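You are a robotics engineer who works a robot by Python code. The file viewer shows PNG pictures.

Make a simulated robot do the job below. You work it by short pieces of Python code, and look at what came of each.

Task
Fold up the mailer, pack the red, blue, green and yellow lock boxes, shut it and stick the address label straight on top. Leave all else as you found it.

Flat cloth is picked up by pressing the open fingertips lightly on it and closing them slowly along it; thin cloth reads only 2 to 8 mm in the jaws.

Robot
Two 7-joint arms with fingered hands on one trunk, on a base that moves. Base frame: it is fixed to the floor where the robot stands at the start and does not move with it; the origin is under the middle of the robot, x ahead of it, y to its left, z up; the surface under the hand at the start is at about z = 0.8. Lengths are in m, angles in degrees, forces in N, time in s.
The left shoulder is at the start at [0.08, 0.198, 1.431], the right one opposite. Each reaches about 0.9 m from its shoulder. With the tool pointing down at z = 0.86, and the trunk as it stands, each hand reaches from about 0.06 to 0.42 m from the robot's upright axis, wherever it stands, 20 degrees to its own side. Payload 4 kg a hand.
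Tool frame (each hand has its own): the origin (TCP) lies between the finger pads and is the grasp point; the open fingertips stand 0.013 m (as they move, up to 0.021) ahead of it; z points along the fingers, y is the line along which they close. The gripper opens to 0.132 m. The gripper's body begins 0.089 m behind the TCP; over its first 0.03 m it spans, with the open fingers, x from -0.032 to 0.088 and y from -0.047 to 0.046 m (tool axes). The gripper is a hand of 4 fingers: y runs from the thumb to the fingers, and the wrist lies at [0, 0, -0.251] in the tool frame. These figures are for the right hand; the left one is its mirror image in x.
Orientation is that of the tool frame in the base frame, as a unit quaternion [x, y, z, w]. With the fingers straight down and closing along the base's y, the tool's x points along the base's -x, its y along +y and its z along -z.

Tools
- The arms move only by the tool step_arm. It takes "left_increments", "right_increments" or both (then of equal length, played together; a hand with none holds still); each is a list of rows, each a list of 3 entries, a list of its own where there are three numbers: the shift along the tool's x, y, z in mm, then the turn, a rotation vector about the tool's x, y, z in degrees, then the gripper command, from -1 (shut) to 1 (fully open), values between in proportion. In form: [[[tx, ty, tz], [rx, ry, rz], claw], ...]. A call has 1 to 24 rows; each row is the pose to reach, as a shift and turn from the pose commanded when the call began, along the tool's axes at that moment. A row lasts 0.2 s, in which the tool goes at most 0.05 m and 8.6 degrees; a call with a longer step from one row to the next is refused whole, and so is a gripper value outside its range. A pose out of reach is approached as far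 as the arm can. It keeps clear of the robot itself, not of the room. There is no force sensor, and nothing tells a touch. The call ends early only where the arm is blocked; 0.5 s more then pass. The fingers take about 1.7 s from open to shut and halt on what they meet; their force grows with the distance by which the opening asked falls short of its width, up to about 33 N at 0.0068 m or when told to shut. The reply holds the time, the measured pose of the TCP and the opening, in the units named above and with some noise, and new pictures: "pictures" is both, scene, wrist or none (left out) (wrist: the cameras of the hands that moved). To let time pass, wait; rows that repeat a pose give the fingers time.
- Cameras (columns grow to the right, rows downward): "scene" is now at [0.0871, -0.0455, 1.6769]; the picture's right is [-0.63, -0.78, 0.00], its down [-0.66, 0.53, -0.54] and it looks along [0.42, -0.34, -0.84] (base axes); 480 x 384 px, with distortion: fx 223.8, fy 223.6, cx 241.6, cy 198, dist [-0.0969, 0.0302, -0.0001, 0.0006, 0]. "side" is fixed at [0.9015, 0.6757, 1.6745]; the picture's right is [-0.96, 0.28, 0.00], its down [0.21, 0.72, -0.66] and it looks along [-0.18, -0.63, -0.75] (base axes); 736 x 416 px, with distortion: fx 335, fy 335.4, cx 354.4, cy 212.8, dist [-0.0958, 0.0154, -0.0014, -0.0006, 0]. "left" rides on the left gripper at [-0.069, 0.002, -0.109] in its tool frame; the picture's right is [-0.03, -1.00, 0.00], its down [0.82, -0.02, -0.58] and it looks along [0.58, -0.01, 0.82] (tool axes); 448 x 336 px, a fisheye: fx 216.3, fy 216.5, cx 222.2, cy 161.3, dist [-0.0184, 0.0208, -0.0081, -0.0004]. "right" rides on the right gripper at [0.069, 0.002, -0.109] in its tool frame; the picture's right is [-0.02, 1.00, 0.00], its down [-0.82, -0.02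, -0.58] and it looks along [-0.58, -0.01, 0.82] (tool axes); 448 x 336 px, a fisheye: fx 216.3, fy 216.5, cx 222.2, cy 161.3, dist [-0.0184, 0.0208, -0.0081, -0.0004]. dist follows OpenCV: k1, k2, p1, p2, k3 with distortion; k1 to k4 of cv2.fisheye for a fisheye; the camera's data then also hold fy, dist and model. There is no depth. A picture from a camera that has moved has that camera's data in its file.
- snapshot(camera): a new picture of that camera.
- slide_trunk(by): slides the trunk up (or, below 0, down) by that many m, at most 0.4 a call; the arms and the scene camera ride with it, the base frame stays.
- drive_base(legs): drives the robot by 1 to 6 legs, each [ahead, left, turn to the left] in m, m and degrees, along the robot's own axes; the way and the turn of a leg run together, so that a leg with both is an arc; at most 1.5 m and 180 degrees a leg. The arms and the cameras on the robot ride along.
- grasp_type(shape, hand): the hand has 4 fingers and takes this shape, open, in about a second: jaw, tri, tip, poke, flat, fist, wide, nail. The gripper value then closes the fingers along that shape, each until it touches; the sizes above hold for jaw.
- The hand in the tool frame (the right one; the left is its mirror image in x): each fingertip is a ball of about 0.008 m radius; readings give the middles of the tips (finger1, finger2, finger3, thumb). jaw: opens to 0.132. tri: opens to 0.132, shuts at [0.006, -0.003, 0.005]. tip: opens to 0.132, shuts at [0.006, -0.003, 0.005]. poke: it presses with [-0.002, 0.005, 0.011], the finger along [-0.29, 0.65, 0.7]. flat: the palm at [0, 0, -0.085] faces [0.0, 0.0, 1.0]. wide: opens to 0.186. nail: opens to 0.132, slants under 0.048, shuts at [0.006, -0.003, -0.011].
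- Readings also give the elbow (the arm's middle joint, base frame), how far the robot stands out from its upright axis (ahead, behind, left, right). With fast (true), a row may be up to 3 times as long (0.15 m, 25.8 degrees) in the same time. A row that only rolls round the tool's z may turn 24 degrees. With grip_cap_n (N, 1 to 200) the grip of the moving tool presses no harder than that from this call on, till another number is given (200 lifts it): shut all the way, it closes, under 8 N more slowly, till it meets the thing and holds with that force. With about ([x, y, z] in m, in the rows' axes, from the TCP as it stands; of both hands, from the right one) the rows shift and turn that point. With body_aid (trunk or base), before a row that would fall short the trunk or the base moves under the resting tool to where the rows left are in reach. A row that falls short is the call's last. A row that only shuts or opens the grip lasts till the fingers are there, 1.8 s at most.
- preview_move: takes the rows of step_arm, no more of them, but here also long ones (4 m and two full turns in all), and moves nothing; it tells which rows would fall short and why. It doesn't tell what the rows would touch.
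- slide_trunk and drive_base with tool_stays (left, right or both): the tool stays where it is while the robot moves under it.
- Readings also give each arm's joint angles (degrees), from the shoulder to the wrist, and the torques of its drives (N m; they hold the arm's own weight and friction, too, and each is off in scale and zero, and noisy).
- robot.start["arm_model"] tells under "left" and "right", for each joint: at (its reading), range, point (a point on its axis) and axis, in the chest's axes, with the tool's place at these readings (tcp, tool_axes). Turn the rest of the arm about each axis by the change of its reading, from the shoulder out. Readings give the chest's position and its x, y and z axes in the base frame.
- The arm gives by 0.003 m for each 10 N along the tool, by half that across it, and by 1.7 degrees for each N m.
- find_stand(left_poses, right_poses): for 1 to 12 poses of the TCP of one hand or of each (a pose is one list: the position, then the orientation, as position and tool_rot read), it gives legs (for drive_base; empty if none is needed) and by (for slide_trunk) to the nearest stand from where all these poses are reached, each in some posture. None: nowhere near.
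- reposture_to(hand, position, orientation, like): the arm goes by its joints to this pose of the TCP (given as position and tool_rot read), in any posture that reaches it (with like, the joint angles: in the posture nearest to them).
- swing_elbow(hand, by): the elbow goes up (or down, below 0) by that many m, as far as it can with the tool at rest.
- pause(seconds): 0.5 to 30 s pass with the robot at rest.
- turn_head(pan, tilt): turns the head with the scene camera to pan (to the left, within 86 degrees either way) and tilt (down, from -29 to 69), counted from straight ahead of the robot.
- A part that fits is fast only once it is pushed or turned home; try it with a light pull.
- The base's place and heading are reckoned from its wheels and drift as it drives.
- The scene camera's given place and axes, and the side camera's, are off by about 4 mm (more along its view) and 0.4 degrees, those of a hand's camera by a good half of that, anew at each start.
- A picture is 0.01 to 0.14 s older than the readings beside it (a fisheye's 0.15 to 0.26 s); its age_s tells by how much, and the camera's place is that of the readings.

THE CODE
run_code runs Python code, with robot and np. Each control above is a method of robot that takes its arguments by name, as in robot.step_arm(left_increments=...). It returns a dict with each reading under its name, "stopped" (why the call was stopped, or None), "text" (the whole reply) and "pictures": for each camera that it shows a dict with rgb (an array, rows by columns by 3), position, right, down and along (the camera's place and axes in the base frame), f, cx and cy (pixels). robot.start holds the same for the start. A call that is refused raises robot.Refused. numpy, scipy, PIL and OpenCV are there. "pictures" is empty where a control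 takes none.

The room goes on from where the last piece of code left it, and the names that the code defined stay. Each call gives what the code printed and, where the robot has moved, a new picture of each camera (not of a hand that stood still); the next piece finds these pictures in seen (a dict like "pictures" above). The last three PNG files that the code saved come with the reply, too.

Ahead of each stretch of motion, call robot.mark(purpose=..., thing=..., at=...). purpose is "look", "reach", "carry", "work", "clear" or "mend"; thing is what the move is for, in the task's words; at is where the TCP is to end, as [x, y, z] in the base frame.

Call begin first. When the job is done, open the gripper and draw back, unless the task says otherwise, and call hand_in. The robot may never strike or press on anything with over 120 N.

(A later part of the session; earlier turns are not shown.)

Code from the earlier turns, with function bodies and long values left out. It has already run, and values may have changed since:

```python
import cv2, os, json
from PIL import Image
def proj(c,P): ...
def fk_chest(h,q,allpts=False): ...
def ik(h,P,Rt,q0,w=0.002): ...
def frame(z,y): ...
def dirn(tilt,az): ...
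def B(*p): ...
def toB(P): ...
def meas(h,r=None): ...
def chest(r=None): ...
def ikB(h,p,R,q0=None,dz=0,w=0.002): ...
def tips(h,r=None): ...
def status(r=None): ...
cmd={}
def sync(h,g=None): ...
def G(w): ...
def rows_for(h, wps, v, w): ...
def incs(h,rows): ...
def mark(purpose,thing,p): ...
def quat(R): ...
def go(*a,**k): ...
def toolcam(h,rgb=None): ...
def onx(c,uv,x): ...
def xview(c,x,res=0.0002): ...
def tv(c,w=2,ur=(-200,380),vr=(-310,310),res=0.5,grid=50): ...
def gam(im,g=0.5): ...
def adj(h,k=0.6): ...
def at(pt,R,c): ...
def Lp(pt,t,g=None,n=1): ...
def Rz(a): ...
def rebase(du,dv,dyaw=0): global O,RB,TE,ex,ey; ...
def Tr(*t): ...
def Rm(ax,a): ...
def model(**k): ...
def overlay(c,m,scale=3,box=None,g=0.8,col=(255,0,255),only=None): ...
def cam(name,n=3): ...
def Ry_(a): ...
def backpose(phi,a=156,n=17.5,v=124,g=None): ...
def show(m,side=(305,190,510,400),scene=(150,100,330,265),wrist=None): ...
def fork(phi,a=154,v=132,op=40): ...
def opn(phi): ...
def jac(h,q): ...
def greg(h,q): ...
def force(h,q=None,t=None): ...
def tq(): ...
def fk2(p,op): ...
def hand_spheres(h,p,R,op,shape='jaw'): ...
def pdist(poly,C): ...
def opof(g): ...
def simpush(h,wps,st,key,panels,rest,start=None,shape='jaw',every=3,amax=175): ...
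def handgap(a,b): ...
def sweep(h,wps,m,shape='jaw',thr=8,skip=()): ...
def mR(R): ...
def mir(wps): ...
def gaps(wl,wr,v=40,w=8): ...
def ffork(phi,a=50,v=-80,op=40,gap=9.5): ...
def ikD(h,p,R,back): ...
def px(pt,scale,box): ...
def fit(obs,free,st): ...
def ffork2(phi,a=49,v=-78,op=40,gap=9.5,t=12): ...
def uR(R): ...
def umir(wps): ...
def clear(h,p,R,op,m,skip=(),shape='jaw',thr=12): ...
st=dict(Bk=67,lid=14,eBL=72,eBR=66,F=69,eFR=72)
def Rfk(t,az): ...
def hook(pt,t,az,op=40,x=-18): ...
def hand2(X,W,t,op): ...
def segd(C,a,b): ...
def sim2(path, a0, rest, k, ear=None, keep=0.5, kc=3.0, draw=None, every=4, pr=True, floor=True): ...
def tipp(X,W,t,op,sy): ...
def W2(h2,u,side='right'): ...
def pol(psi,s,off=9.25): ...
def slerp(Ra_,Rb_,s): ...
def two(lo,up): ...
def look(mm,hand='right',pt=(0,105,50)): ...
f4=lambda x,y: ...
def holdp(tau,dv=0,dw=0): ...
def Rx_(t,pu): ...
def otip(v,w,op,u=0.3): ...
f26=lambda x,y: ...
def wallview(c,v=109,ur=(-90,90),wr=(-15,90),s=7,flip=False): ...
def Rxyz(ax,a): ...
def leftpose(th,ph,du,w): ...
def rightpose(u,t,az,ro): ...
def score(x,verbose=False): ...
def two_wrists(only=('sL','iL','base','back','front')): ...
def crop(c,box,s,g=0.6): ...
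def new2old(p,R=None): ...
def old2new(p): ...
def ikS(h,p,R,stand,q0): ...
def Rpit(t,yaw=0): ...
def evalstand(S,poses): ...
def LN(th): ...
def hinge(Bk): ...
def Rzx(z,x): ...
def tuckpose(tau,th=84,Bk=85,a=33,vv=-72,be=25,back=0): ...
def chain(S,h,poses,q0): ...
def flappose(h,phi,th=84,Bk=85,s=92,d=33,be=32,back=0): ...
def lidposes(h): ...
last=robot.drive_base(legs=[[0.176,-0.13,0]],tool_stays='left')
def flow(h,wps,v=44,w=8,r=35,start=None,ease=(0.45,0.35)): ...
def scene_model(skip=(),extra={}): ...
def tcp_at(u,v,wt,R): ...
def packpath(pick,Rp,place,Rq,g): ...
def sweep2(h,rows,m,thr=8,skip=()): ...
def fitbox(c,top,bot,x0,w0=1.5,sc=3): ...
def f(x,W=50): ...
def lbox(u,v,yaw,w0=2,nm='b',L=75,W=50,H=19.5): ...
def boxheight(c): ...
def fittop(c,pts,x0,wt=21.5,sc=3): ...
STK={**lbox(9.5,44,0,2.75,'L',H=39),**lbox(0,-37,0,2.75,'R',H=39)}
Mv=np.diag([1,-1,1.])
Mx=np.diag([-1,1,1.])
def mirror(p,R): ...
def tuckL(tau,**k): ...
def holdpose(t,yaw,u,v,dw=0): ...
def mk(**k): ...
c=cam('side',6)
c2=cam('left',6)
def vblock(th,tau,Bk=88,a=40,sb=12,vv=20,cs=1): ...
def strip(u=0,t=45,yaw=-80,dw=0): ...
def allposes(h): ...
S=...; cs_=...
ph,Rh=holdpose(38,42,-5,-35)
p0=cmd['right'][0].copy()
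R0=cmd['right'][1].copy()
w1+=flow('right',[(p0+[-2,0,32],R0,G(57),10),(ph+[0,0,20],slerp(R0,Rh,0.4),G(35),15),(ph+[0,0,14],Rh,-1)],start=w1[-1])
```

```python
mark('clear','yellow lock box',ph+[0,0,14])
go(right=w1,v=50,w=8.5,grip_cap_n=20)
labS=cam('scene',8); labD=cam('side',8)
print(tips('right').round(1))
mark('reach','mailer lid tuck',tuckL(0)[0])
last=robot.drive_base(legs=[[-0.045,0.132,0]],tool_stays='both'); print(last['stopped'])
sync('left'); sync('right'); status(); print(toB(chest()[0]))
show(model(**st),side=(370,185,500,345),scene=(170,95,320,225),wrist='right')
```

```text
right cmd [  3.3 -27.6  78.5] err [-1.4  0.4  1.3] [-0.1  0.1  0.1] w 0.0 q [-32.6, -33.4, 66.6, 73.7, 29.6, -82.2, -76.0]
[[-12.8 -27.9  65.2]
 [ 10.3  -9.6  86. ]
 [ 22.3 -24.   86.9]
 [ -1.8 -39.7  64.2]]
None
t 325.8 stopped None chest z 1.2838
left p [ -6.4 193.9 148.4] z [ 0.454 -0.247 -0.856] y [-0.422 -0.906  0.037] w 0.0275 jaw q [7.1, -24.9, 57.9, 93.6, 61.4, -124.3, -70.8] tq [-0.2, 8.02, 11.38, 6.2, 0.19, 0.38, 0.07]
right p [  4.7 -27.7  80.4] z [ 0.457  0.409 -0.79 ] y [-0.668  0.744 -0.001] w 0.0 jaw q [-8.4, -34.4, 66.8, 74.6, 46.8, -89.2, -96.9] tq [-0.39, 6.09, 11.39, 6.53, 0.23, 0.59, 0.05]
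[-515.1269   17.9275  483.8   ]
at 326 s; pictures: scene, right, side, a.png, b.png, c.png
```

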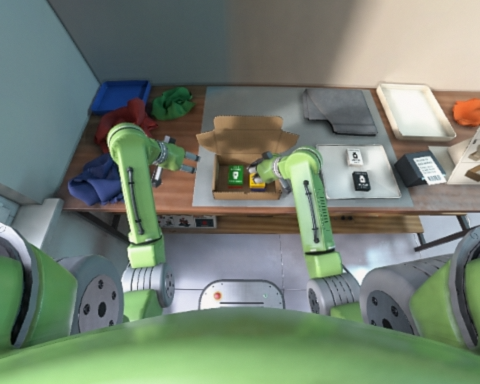

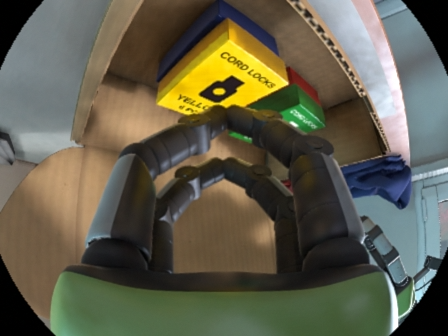

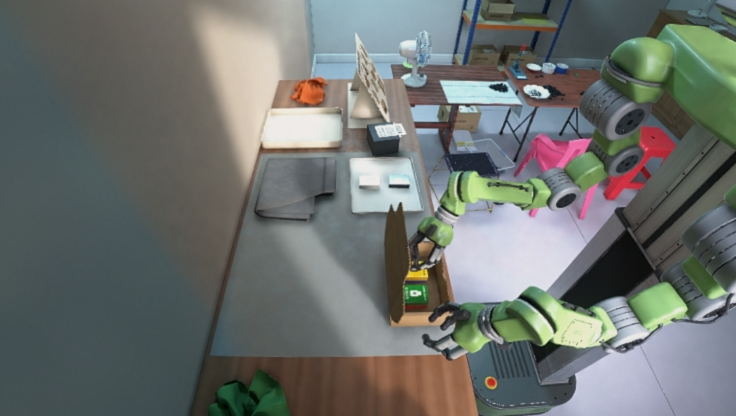

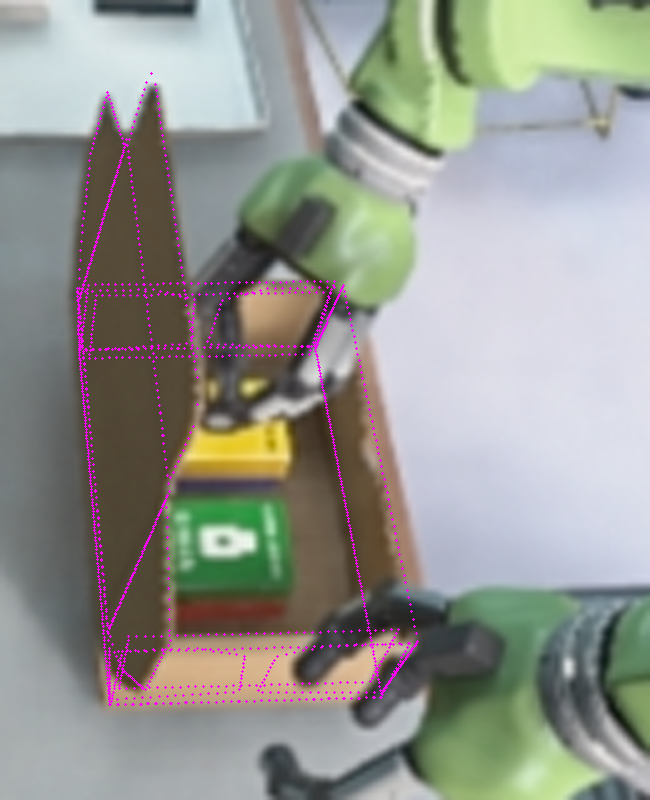

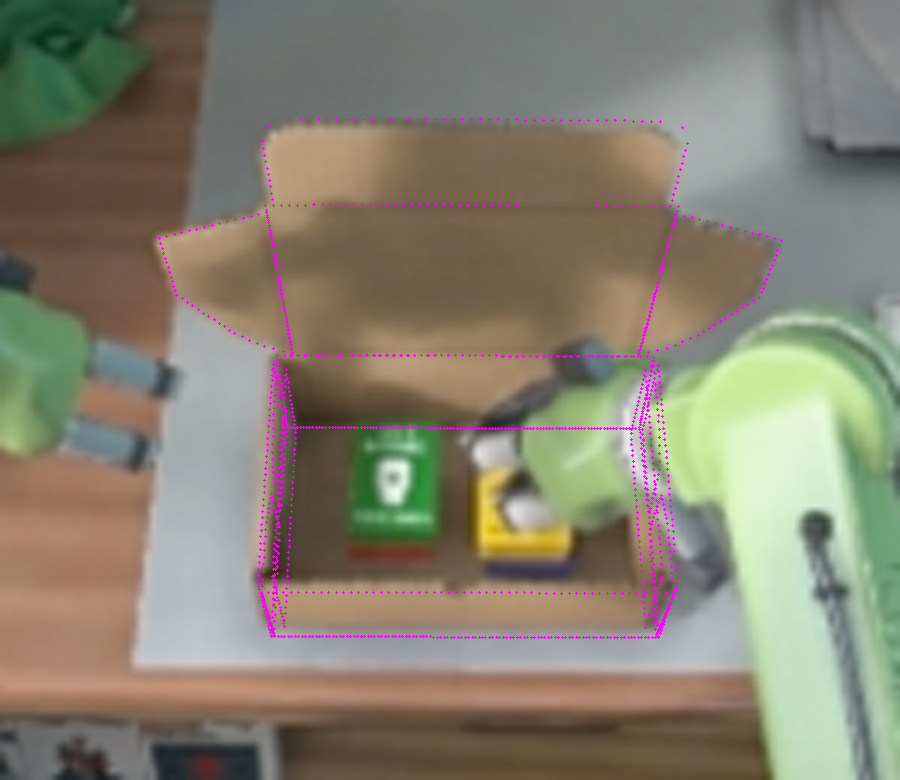

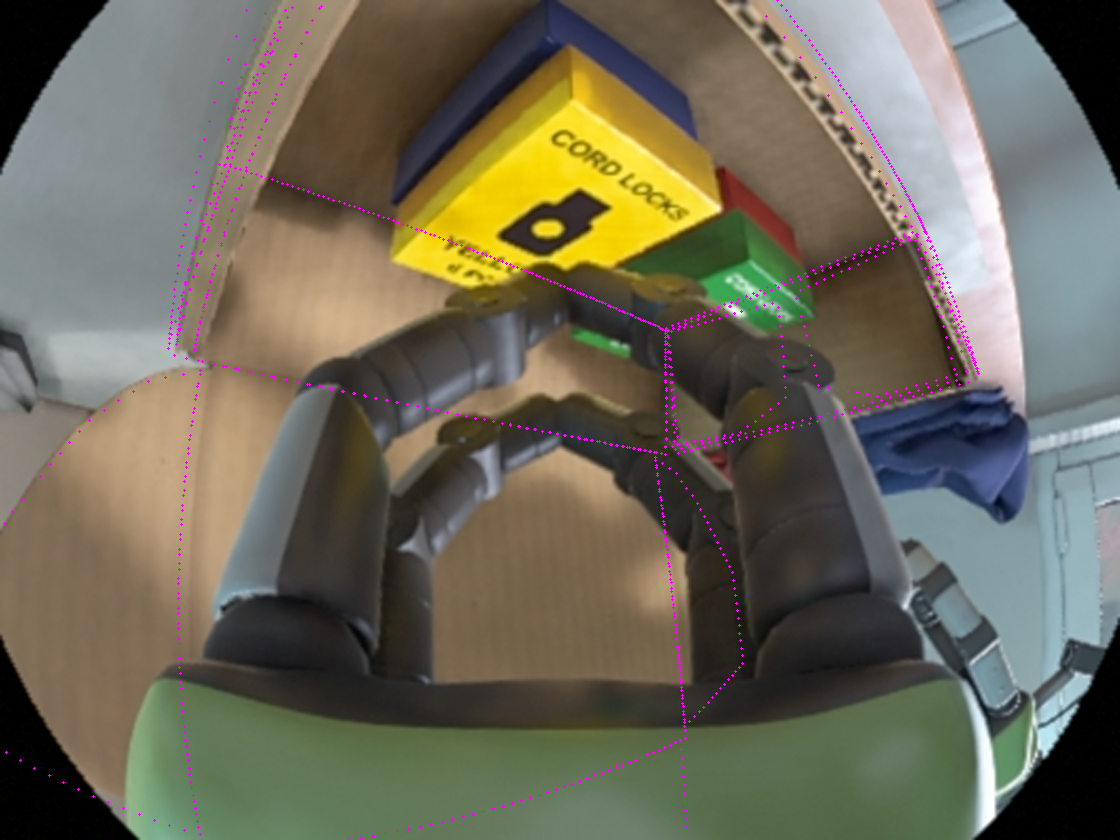

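```python
def planeview(c,o,e1,e2,r1,r2,s=3.2,g=0.8,step=20,con=1.0):
    X,Y=np.meshgrid(np.arange(r1[0],r1[1],1/s),np.arange(r2[1],r2[0],-1/s))
    P=np.array(o)+X.reshape(-1,1)*np.array(e1)+Y.reshape(-1,1)*np.array(e2)
    uv=proj(c,B(P)).astype(np.float32).reshape(*X.shape,2)
    im=gam(cv2.remap(c['rgb'],uv[...,0],uv[...,1],cv2.INTER_CUBIC),g).astype(np.float32)
    if con!=1: bl=cv2.GaussianBlur(im,(0,0),12); im=bl+(im-bl)*con
    im=np.ascontiguousarray(np.clip(im,0,255).astype(np.uint8))
    for y in np.arange(np.ceil(r2[0]/step)*step,r2[1],step):
        yy=int((r2[1]-y)*s); cv2.putText(im,'%d'%y,(2,yy+4),0,0.4,(255,0,255),1)
        for x in np.arange(np.ceil(r1[0]/step)*step,r1[1],step): cv2.circle(im,(int((x-r1[0])*s),yy),1,(255,0,255),-1)
    for x in np.arange(np.ceil(r1[0]/step)*step,r1[1],step): cv2.putText(im,'%d'%x,(int((x-r1[0])*s)-12,12),0,0.4,(255,0,255),1)
    return im
L_,N_=LN(84); ch=cam('scene',12); cr=cam('right',8); cl=cam('left',8)
for c,n in ((ch,'a'),(cr,'b'),(cl,'c')):
    Image.fromarray(planeview(c,hinge(85)+1.2*N_,(0,-1,0),L_,(-185,185),(-20,225),con=2.5)).save(n+'.png')
```

```text
at 326 s; pictures: a.png, b.png, c.png
```

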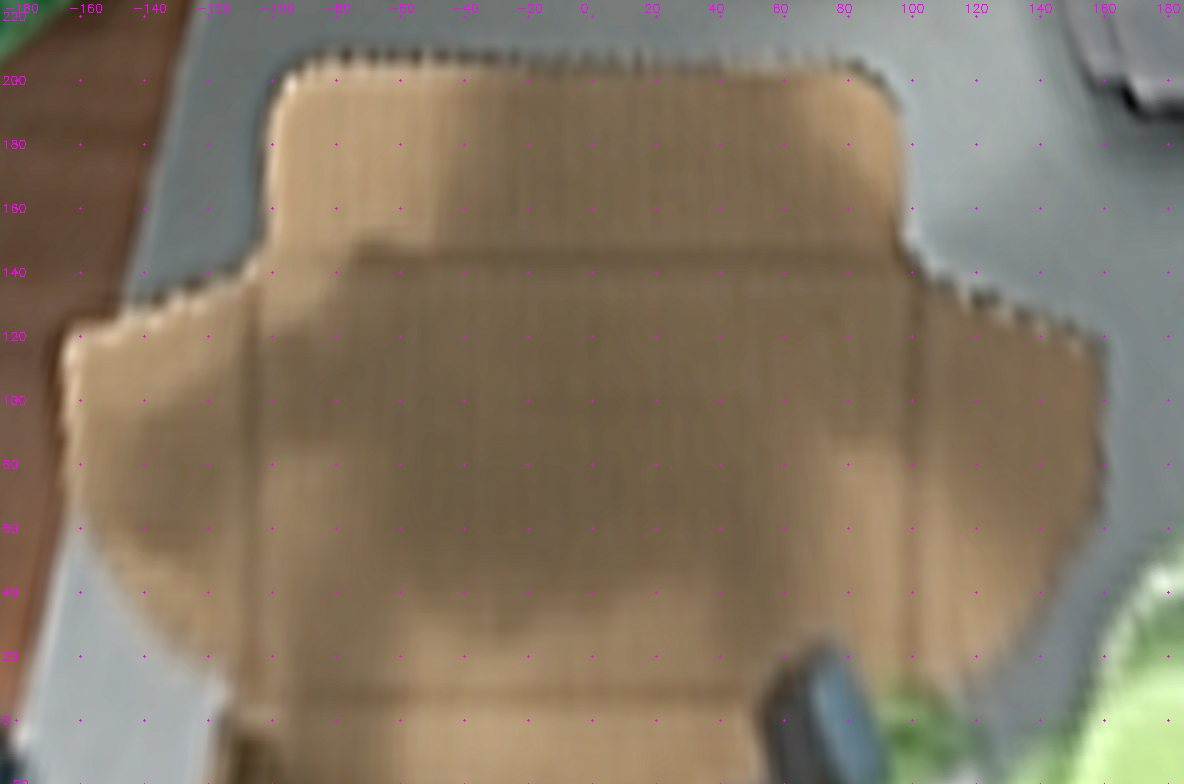

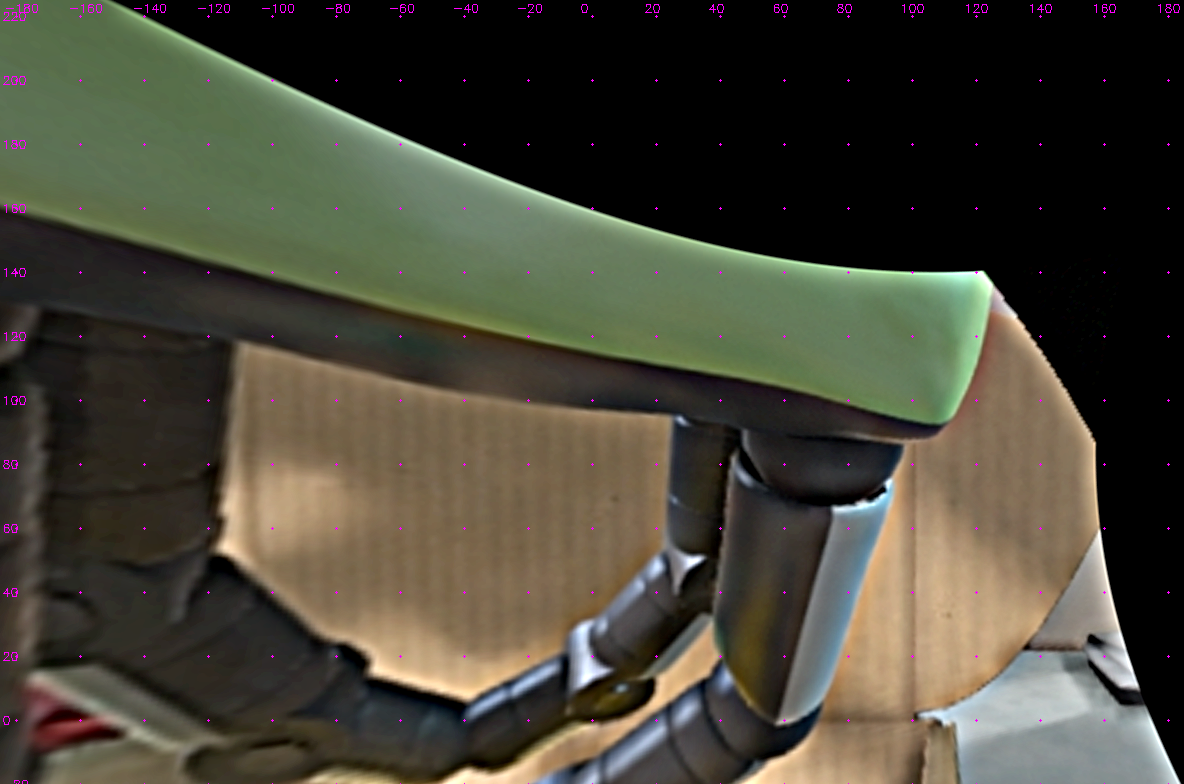

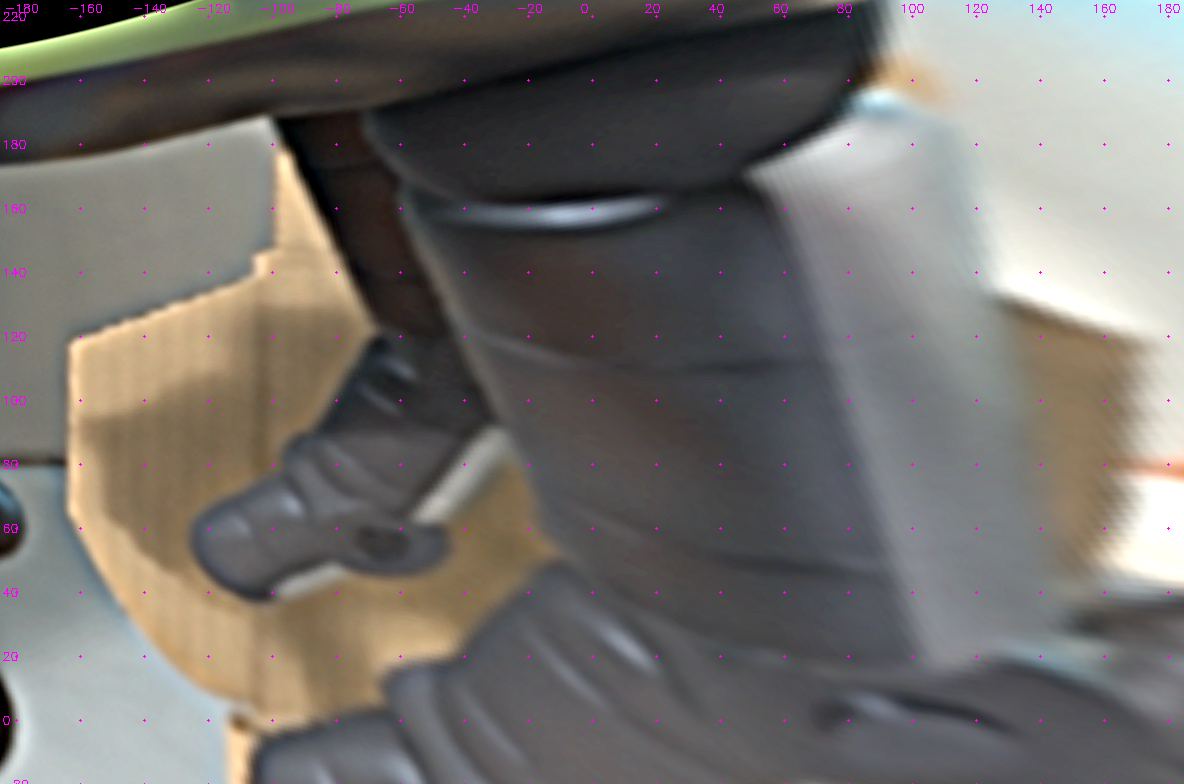

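```python
rebase(0.5,2.7,0); st['F']=88
STK={**lbox(9.5,42,0,2.75,'L',H=39),**lbox(0,-39,0,2.75,'R',H=39)}
ph,Rh=holdpose(38,42,-5,-37)
pp,Rp=tuckL(0,back=48)
wl=flow('left',[((5,205,235),slerp(cmd['left'][1],Rp,0.6),G(30),40),(tuckL(0,back=80)[0],Rp,G(32),20),(pp,Rp,G(32))])
sweep2('left',wl,mk(),thr=8)
wr=[(ph+[0,0,3],Rh,-1,3),(ph+[0,0,-8],Rh,-1,4)]
go(left=wl,right=wr,preview=True,v=50,w=8.5)
```

```text
19 rows; every row is in reach
left fingertips at the last pose, as now bent (base frame): [[0.707, 0.353, 1.086], [0.714, 0.365, 1.053], [0.671, 0.377, 1.049], [0.663, 0.364, 1.081]]
right fingertips at the last pose, as now bent (base frame): [[0.584, 0.242, 0.84], [0.61, 0.253, 0.863], [0.614, 0.244, 0.863], [0.588, 0.232, 0.84]]
at 326 s; pictures: scene, side
```

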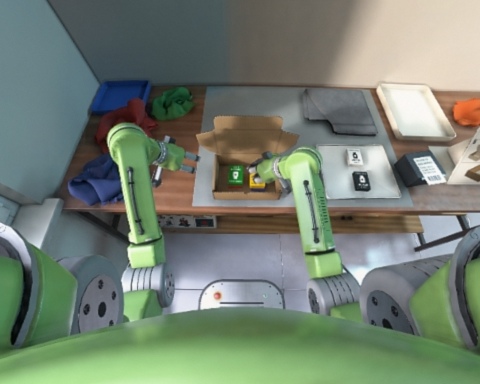

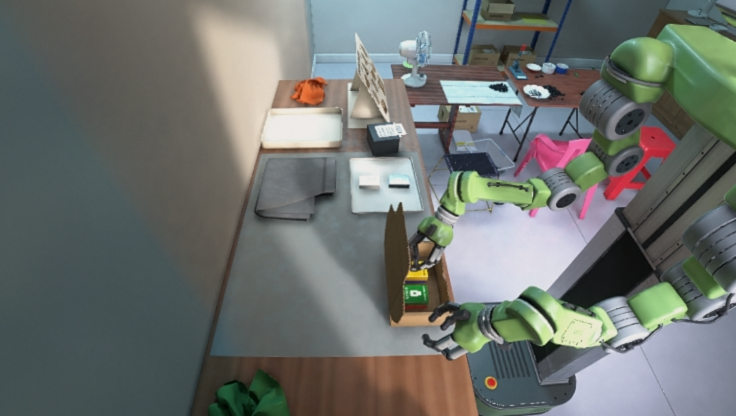

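```python
mark('reach','mailer lid tuck',tuckL(0)[0])
go(left=wl,right=wr,v=50,w=8.5,grip_cap_n=30)
print(tips('left').round(1)); print(tips('right').round(1),force('right'))
show(mk(),side=(370,170,500,345),scene=(150,95,320,225),wrist='left')
```

```text
left cmd [ 59.5 120.  269. ] err [-1.7  0.3  0.8] [-0.1 -0.2 -0.1] w 0.0296 q [15.4, 10.5, 83.3, 4.8, 115.6, -133.1, 44.9]
right cmd [  3.3 -29.6  56.5] err [ 0.5 -0.3 10.9] [-0.  -0.4 -0.1] w 0.0 q [-8.5, -33.6, 64.3, 74.8, 46.1, -86.8, -98.4]
[[ 79.7 108.2 286.8]
 [ 83.4 122.6 253.8]
 [ 36.2 122.2 248.3]
 [ 32.8 107.6 280.6]]
[[ -9.2 -33.   52.9]
 [ 14.8 -16.   74.9]
 [ 20.1 -23.3  75.7]
 [ -3.6 -40.7  53. ]] (array([-2.3, -0.3, 17.6]), array([-0.07, -0.  , -0.12]))
at 330 s; pictures: scene, right, left, side, a.png, b.png, c.png
```

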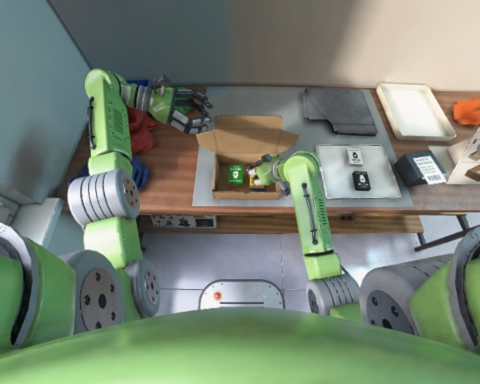

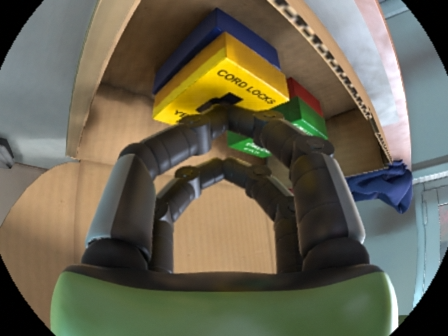

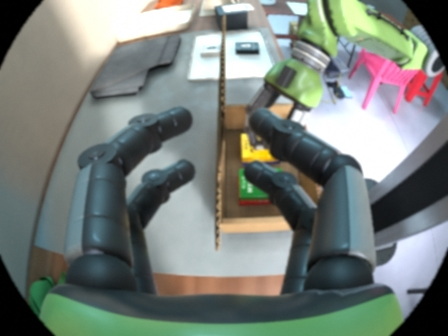

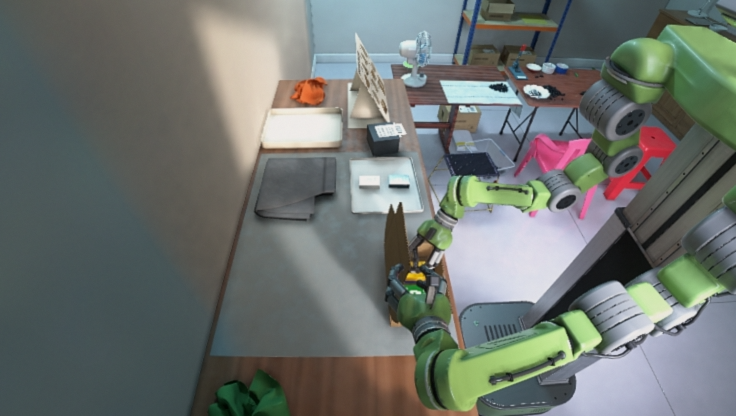

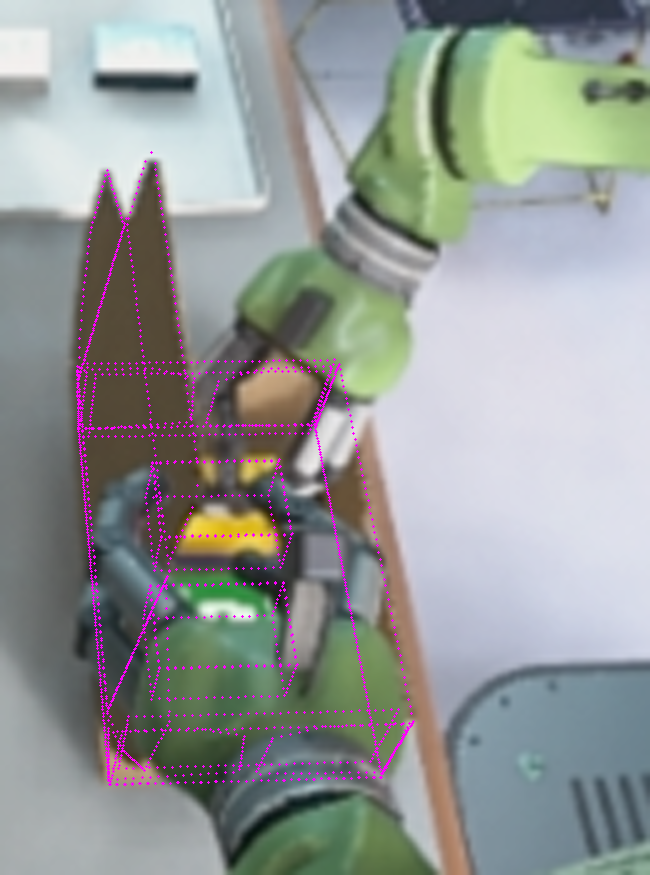

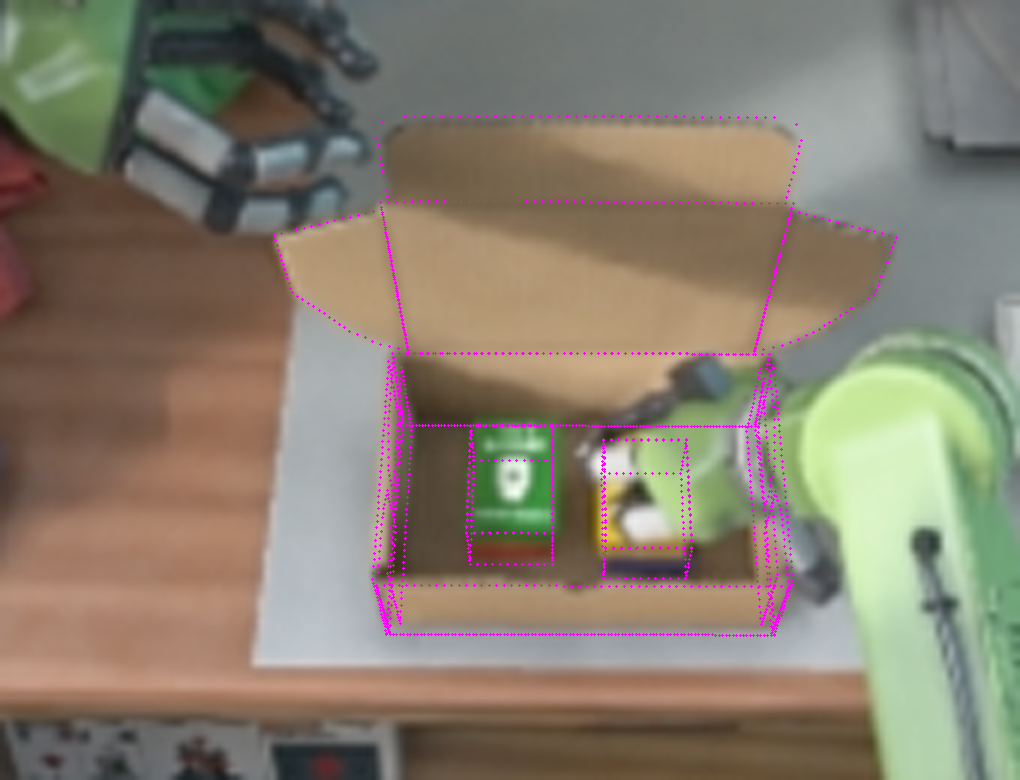

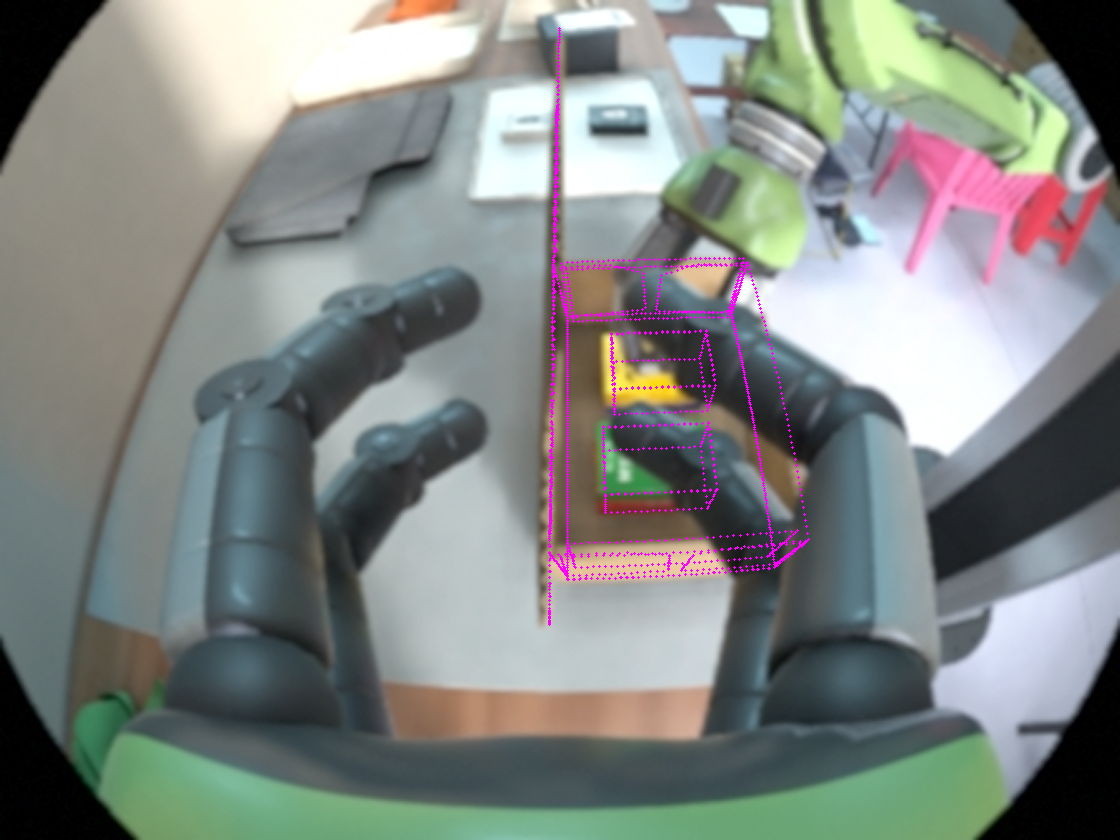

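```python
p0,R0=tuckL(0)
go(left=[(tuckL(0,back=22)[0],R0,G(24)),(tuckL(0,back=6)[0],R0,G(18)),(p0,R0,G(14)),(p0,R0,-1)],right=[(ph+[0,0,-5],Rh,-1,2)],v=50,grip_cap_n=30)
print(tips('left').round(1))
mark('work','mailer lid tuck (crease it)',tuckL(110)[0])
go(left=[(*tuckL(t),-1) for t in np.r_[3,np.arange(9,58,7)]],v=50,w=8.5)
print(tips('left').round(1),force('left'),force('right'))
show(mk(tuck=45),side=(370,170,500,345),scene=(150,95,320,225),wrist='left')
```

```text
left cmd [ 61.6  76.5 248.9] err [-0.6 -1.8  0.8] [-0.1 -0.2  0.1] w 0.0098 q [10.5, 6.4, 82.5, 8.9, 110.0, -125.0, 40.9]
right cmd [  3.3 -29.6  59.5] err [ 0.5 -0.2  8.1] [ 0.1 -0.2 -0. ] w 0.0 q [-8.6, -33.7, 64.4, 74.9, 46.0, -86.9, -98.2]
[[ 64.6  66.8 265.7]
 [ 69.1  80.5 233.8]
 [ 57.2  79.4 231.6]
 [ 52.3  65.3 263.9]]
left cmd [ 35.9  76.5 233.1] err [-2.3 -1.2  0.9] [-0.3  0.2  0.1] w 0.0098 q [13.2, -26.6, 84.3, 42.3, 107.3, -101.9, -15.7]
[[ 23.3  66.5 247.4]
 [ 50.5  81.5 229.1]
 [ 44.5  80.8 218.4]
 [ 17.4  66.2 237.2]] (array([-1.8, -1.5, -1.6]), array([-0.28,  0.17,  0.08])) (array([ 1.6,  0.1, 11.1]), array([-0.02,  0.02, -0.01]))
at 334 s; pictures: scene, left, side, a.png, b.png, c.png
```

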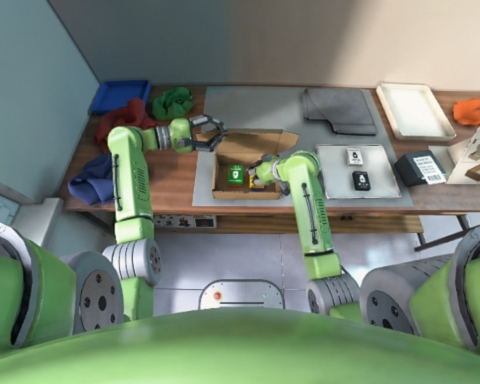

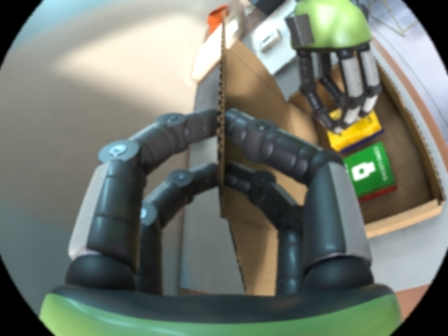

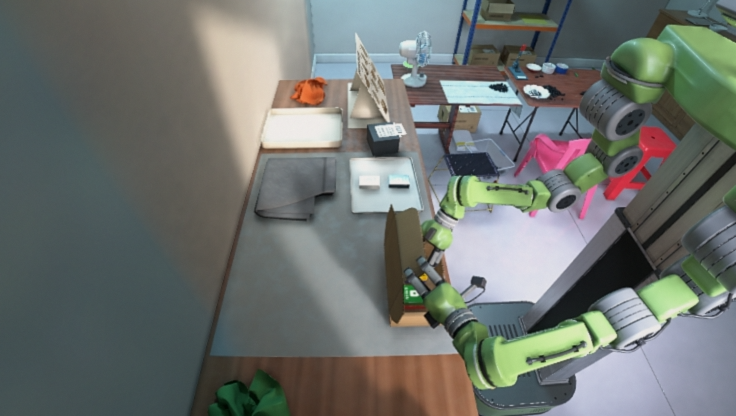

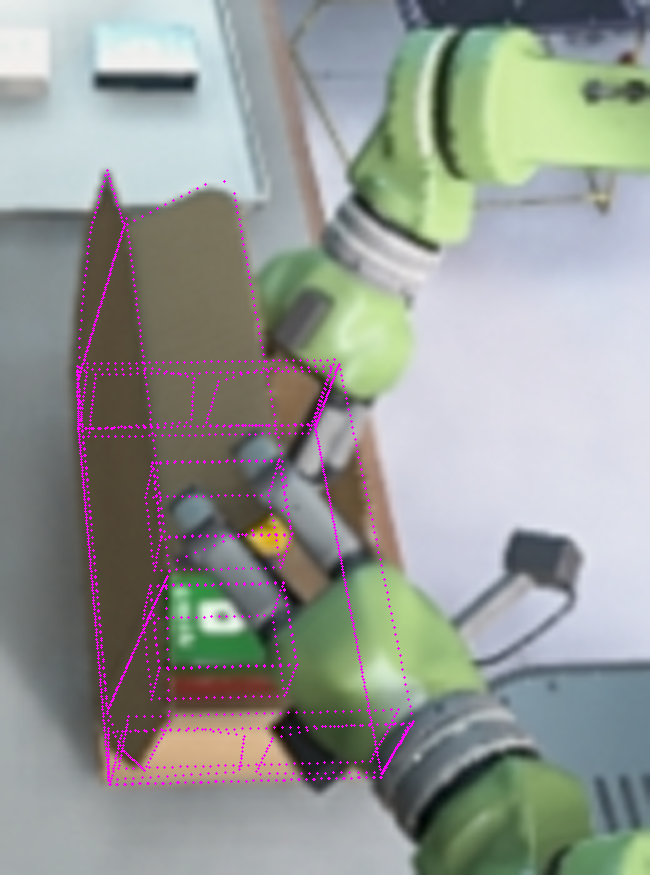

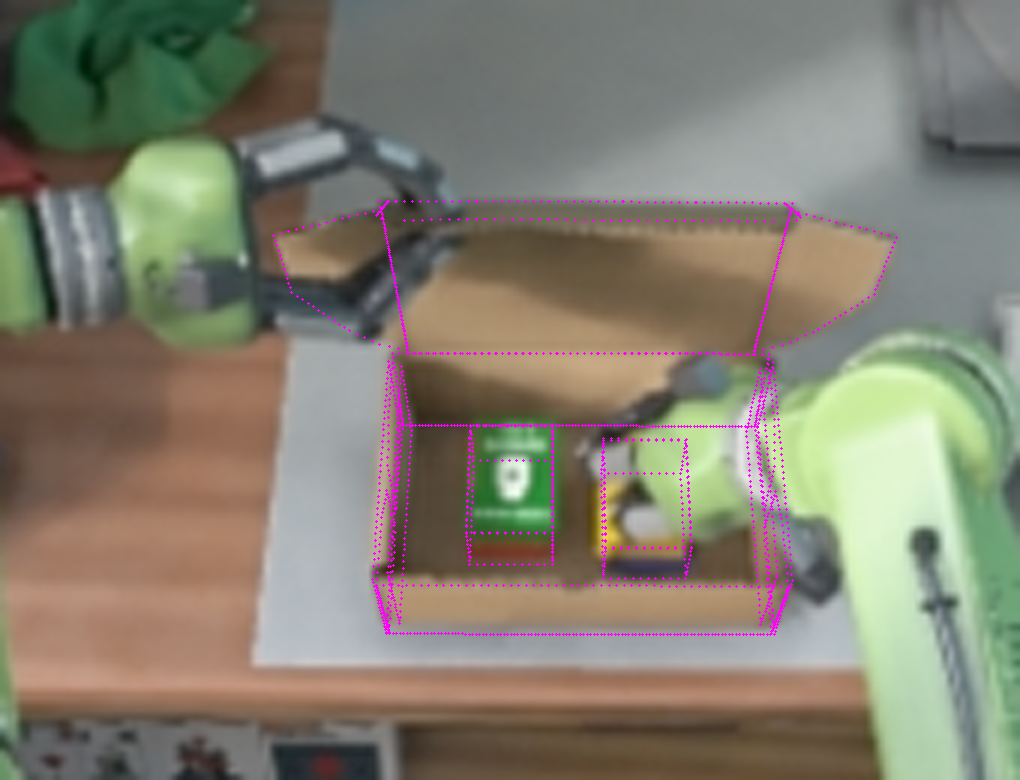

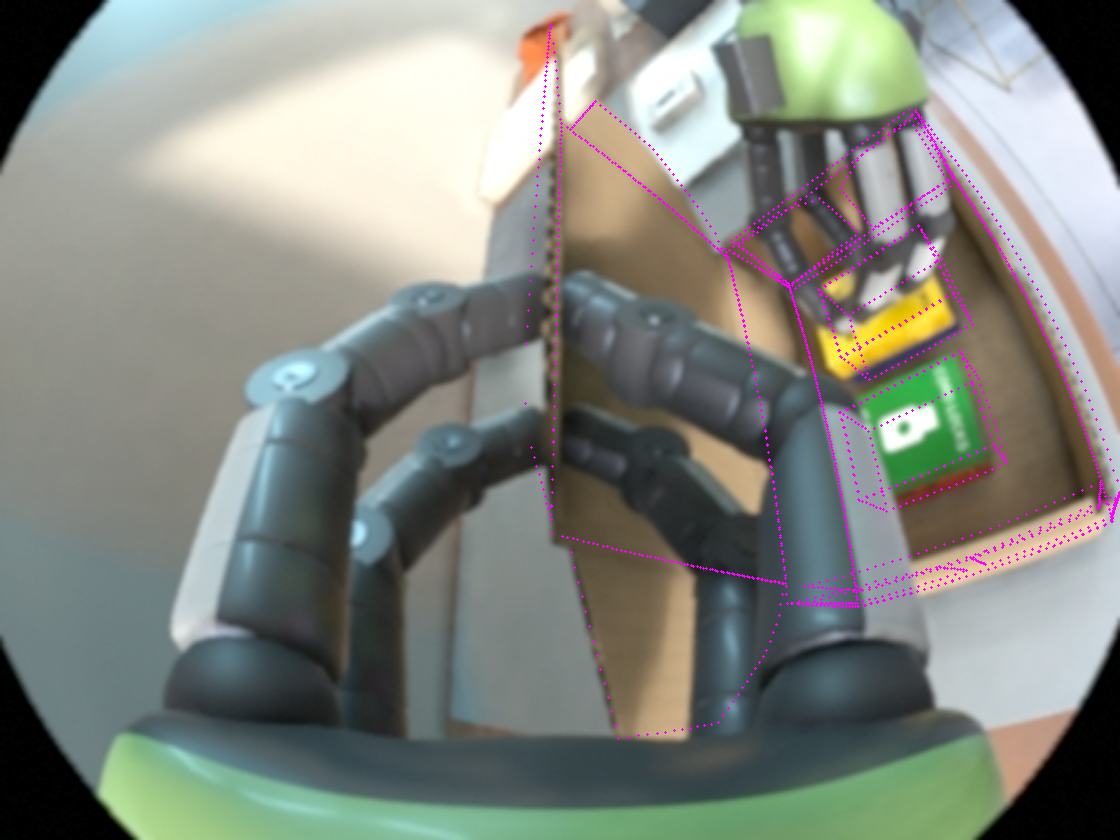

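```python
go(left=[(*tuckL(t),-1) for t in (64,72,80,88,96,103,108)],v=50,w=8.5)
print(tips('left').round(1),force('left'),force('right'))
ct=cam('left',3); cst=cam('side',3)
Image.fromarray(overlay(ct,mk(tuck=106),2.5)).save('c.png')
pf,Rf=flappose('left',0,be=38,back=48)
wl=[(*tuckL(104),G(16)),(*tuckL(97,back=8),G(20)),(*tuckL(92,back=26),G(22)),(*tuckL(92,back=50),G(24))]
for x in wl: print(clear('left',x[0],x[1],opof(x[2]),mk(tuck=90),skip=('tuck',),thr=8))
mark('clear','mailer lid tuck',wl[-1][0])
go(left=wl,v=50,w=8.5)
Image.fromarray(overlay(cam('side',4),mk(tuck=52),6,(370,170,500,345))).save('a.png')
Image.fromarray(overlay(cam('left',4),mk(tuck=52),2.5)).save('b.png')
```

```text
left cmd [ 33.2  76.5 199.7] err [-0.2 -0.1  0.2] [-0.3  0.3 -0.4] w 0.0097 q [13.6, -17.4, 56.4, 46.7, 130.8, -98.2, -87.4]
[[ 16.2  67.6 198.6]
 [ 46.4  82.4 211.4]
 [ 52.1  81.7 200.6]
 [ 20.8  66.8 187.5]] (array([-0.8, -1.2, -2.6]), array([-0.25,  0.16, -0.01])) (array([ 0.3,  0.1, 12. ]), array([-0.08,  0.03, -0.05]))
{'lid': (3, 'f+1-1_0'), 'fL': (7, 'f+1-1_1')}
{}
{}
{}
left cmd [  9.6 121.8 206.1] err [-0.6 -1.5  1.9] [-0.1 -0.2  0.3] w 0.0234 q [21.6, -25.6, 64.7, 51.5, 126.7, -105.0, -64.0]
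at 337 s; pictures: scene, left, side, c.png, a.png, b.png
```

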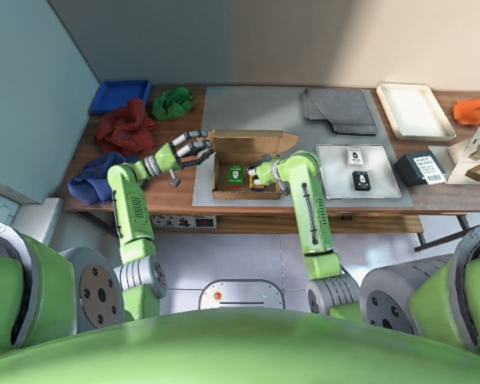

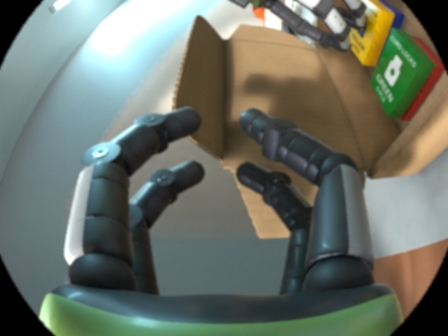

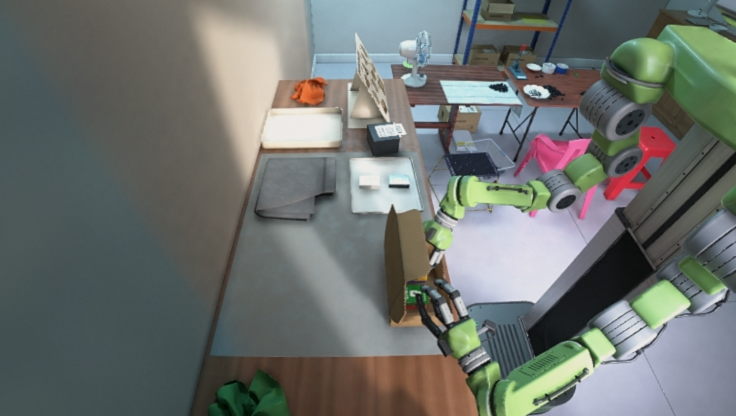

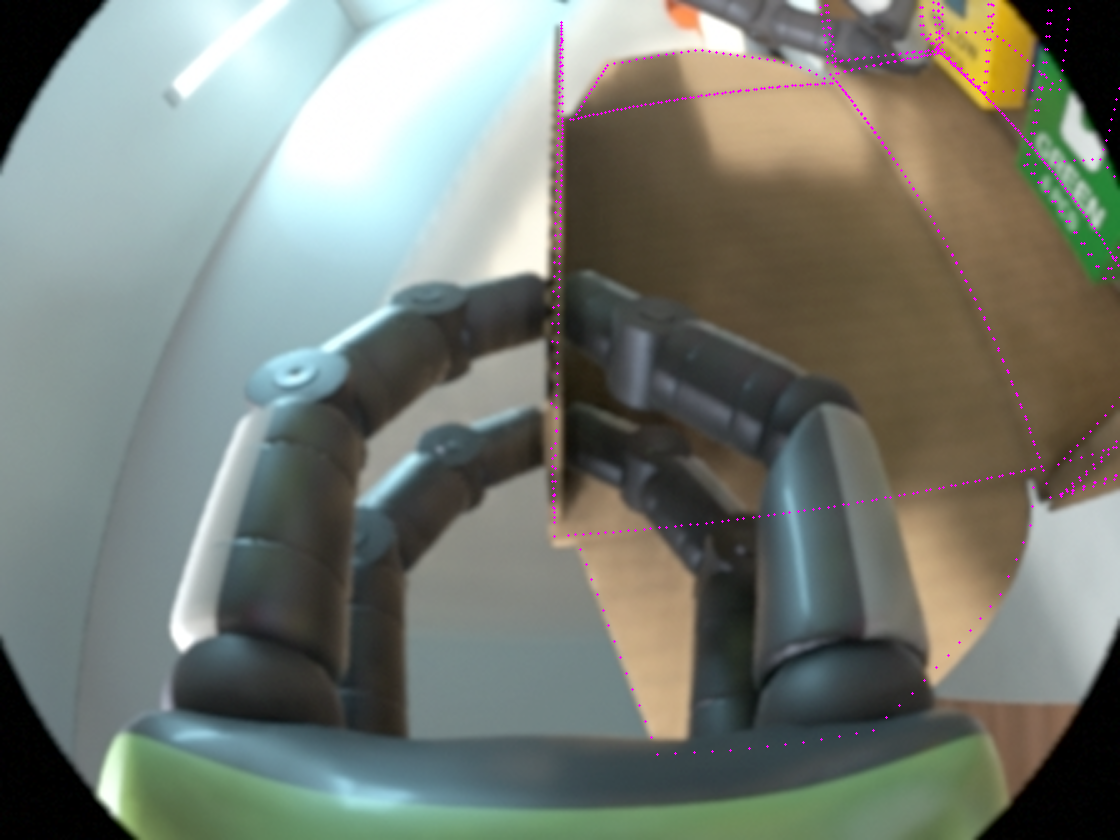

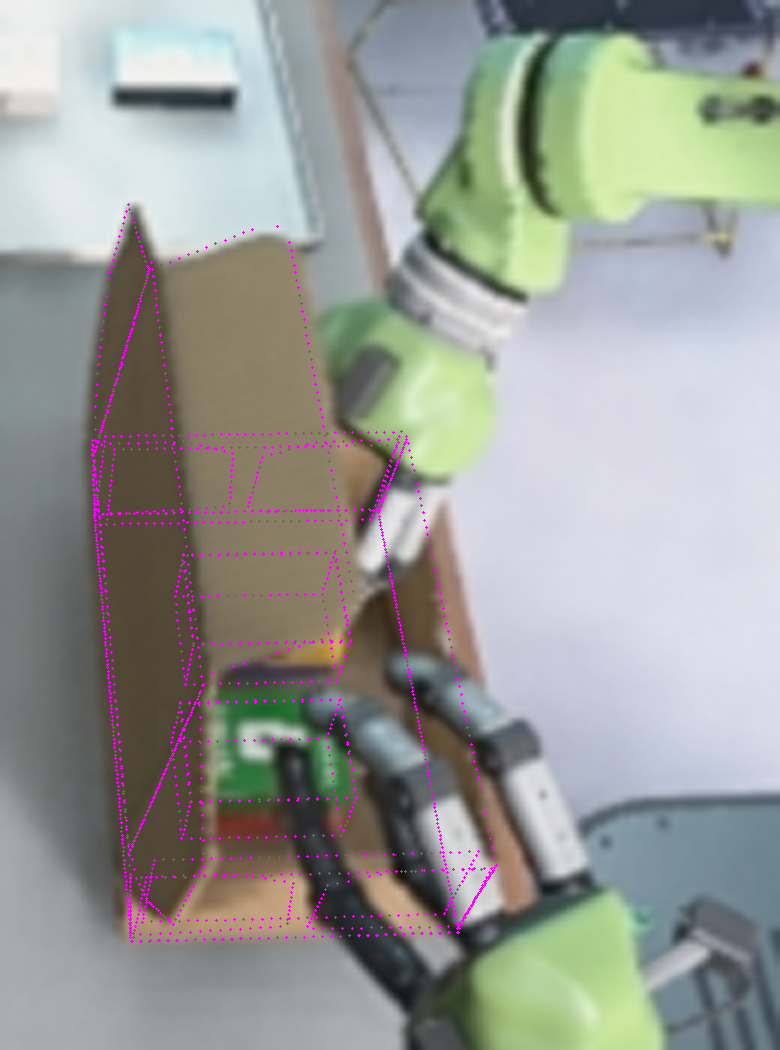

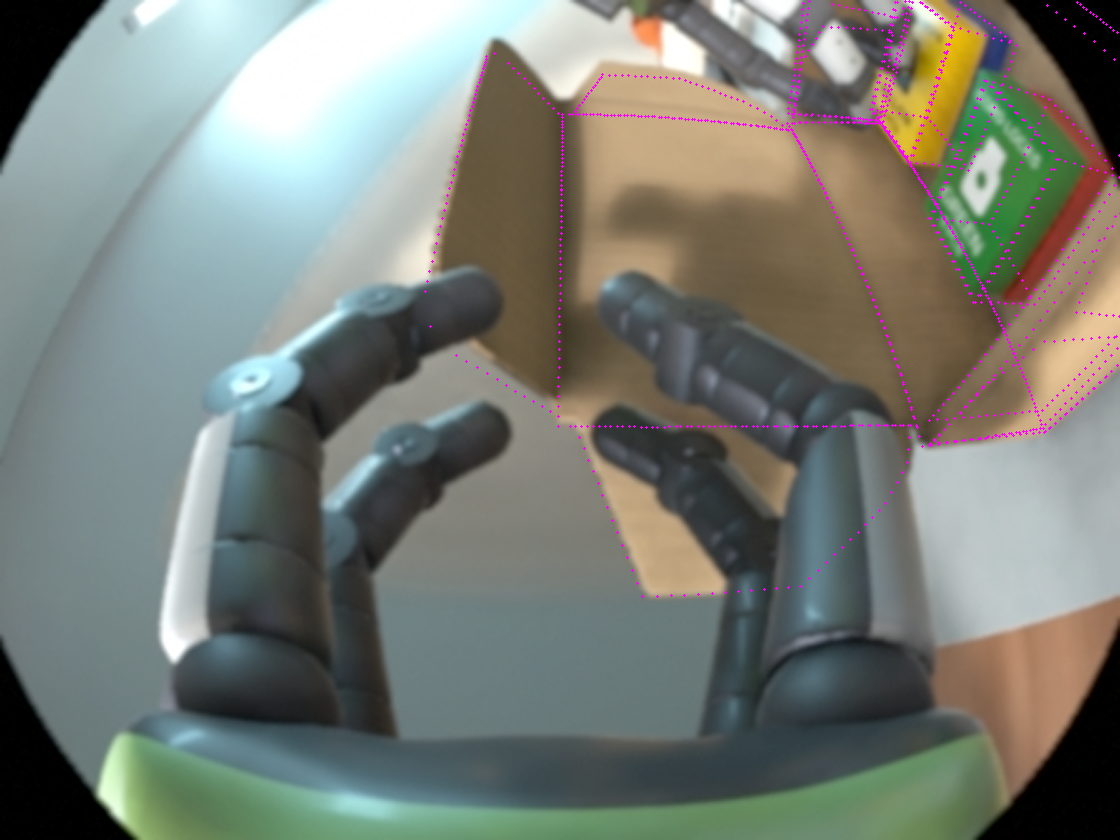

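```python
st.update(tuck=54,lid=12)
def fp(h,phi,th=83,Bk=85,back=0): 
    p,R=flappose(h,phi,th,Bk,s=91,d=33,be=39,back=back); return p+[0,-0.4 if h=='left' else 0.4,0],R
def mlid(th,Bk,phi,**k): return mk(Bk=Bk,lid=180-th-Bk,fL=phi,fR=phi,**k)
pl,Rl=fp('left',0,back=42); pr,Rr=fp('right',0,back=42)
wl=flow('left',[((8,165,225),slerp(cmd['left'][1],Rl,0.35),G(28),30),(fp('left',0,back=68)[0],Rl,G(30),20),(pl,Rl,G(30))])
wr=flow('right',[(ph+[-12,-18,50],Rh,-1,20),((-12,-150,175),slerp(Rh,Rr,0.45),G(20),40),(fp('right',0,back=70)[0],Rr,G(30),20),(pr,Rr,G(30))])
sweep2('left',wl,mk(),thr=8); sweep2('right',wr,mk(),thr=8,skip=('Rt','R0','R1','R2','R3'))
print(len(wl),len(wr))
for phi,th,Bk in ((0,83,85),(50,83,85),(95,83,85),(95,60,87),(95,42,88),(95,38,88)):
    print(phi,th,clear('right',*fp('right',phi,th,Bk),3,mlid(th,Bk,phi),skip=('fR',),thr=10))
go(left=wl,right=wr,preview=True,v=50,w=8.5)
```

```text
16 10
0 83 {}
50 83 {}
95 83 {'lid': (9, 'f-1+1_0'), 'tuck': (9, 'f-1+1_2')}
95 60 {'lid': (9, 'f-1+1_0'), 'tuck': (9, 'f-1+1_2')}
95 42 {'lid': (9, 'f-1+1_0'), 'tuck': (9, 'f-1+1_2'), 'sR': (8, 'f+1-1_0'), 'iR': (9, 'f+1-1_0')}
95 38 {'front': (3, 'f+1+1_2'), 'eFR': (7, 'f+1-1_0'), 'lid': (9, 'f-1+1_0'), 'tuck': (9, 'f-1+1_2'), 'sR': (1, 'f+1-1_0'), 'iR': (2, 'f+1-1_0')}
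16 rows; every row is in reach
left fingertips at the last pose, as now bent (base frame): [[0.693, 0.428, 0.979], [0.684, 0.402, 1.002], [0.72, 0.392, 1.007], [0.73, 0.418, 0.984]]
right fingertips at the last pose, as now bent (base frame): [[0.613, 0.084, 0.979], [0.62, 0.111, 1.002], [0.629, 0.108, 1.004], [0.621, 0.08, 0.981]]
at 337 s; pictures: scene, side
```

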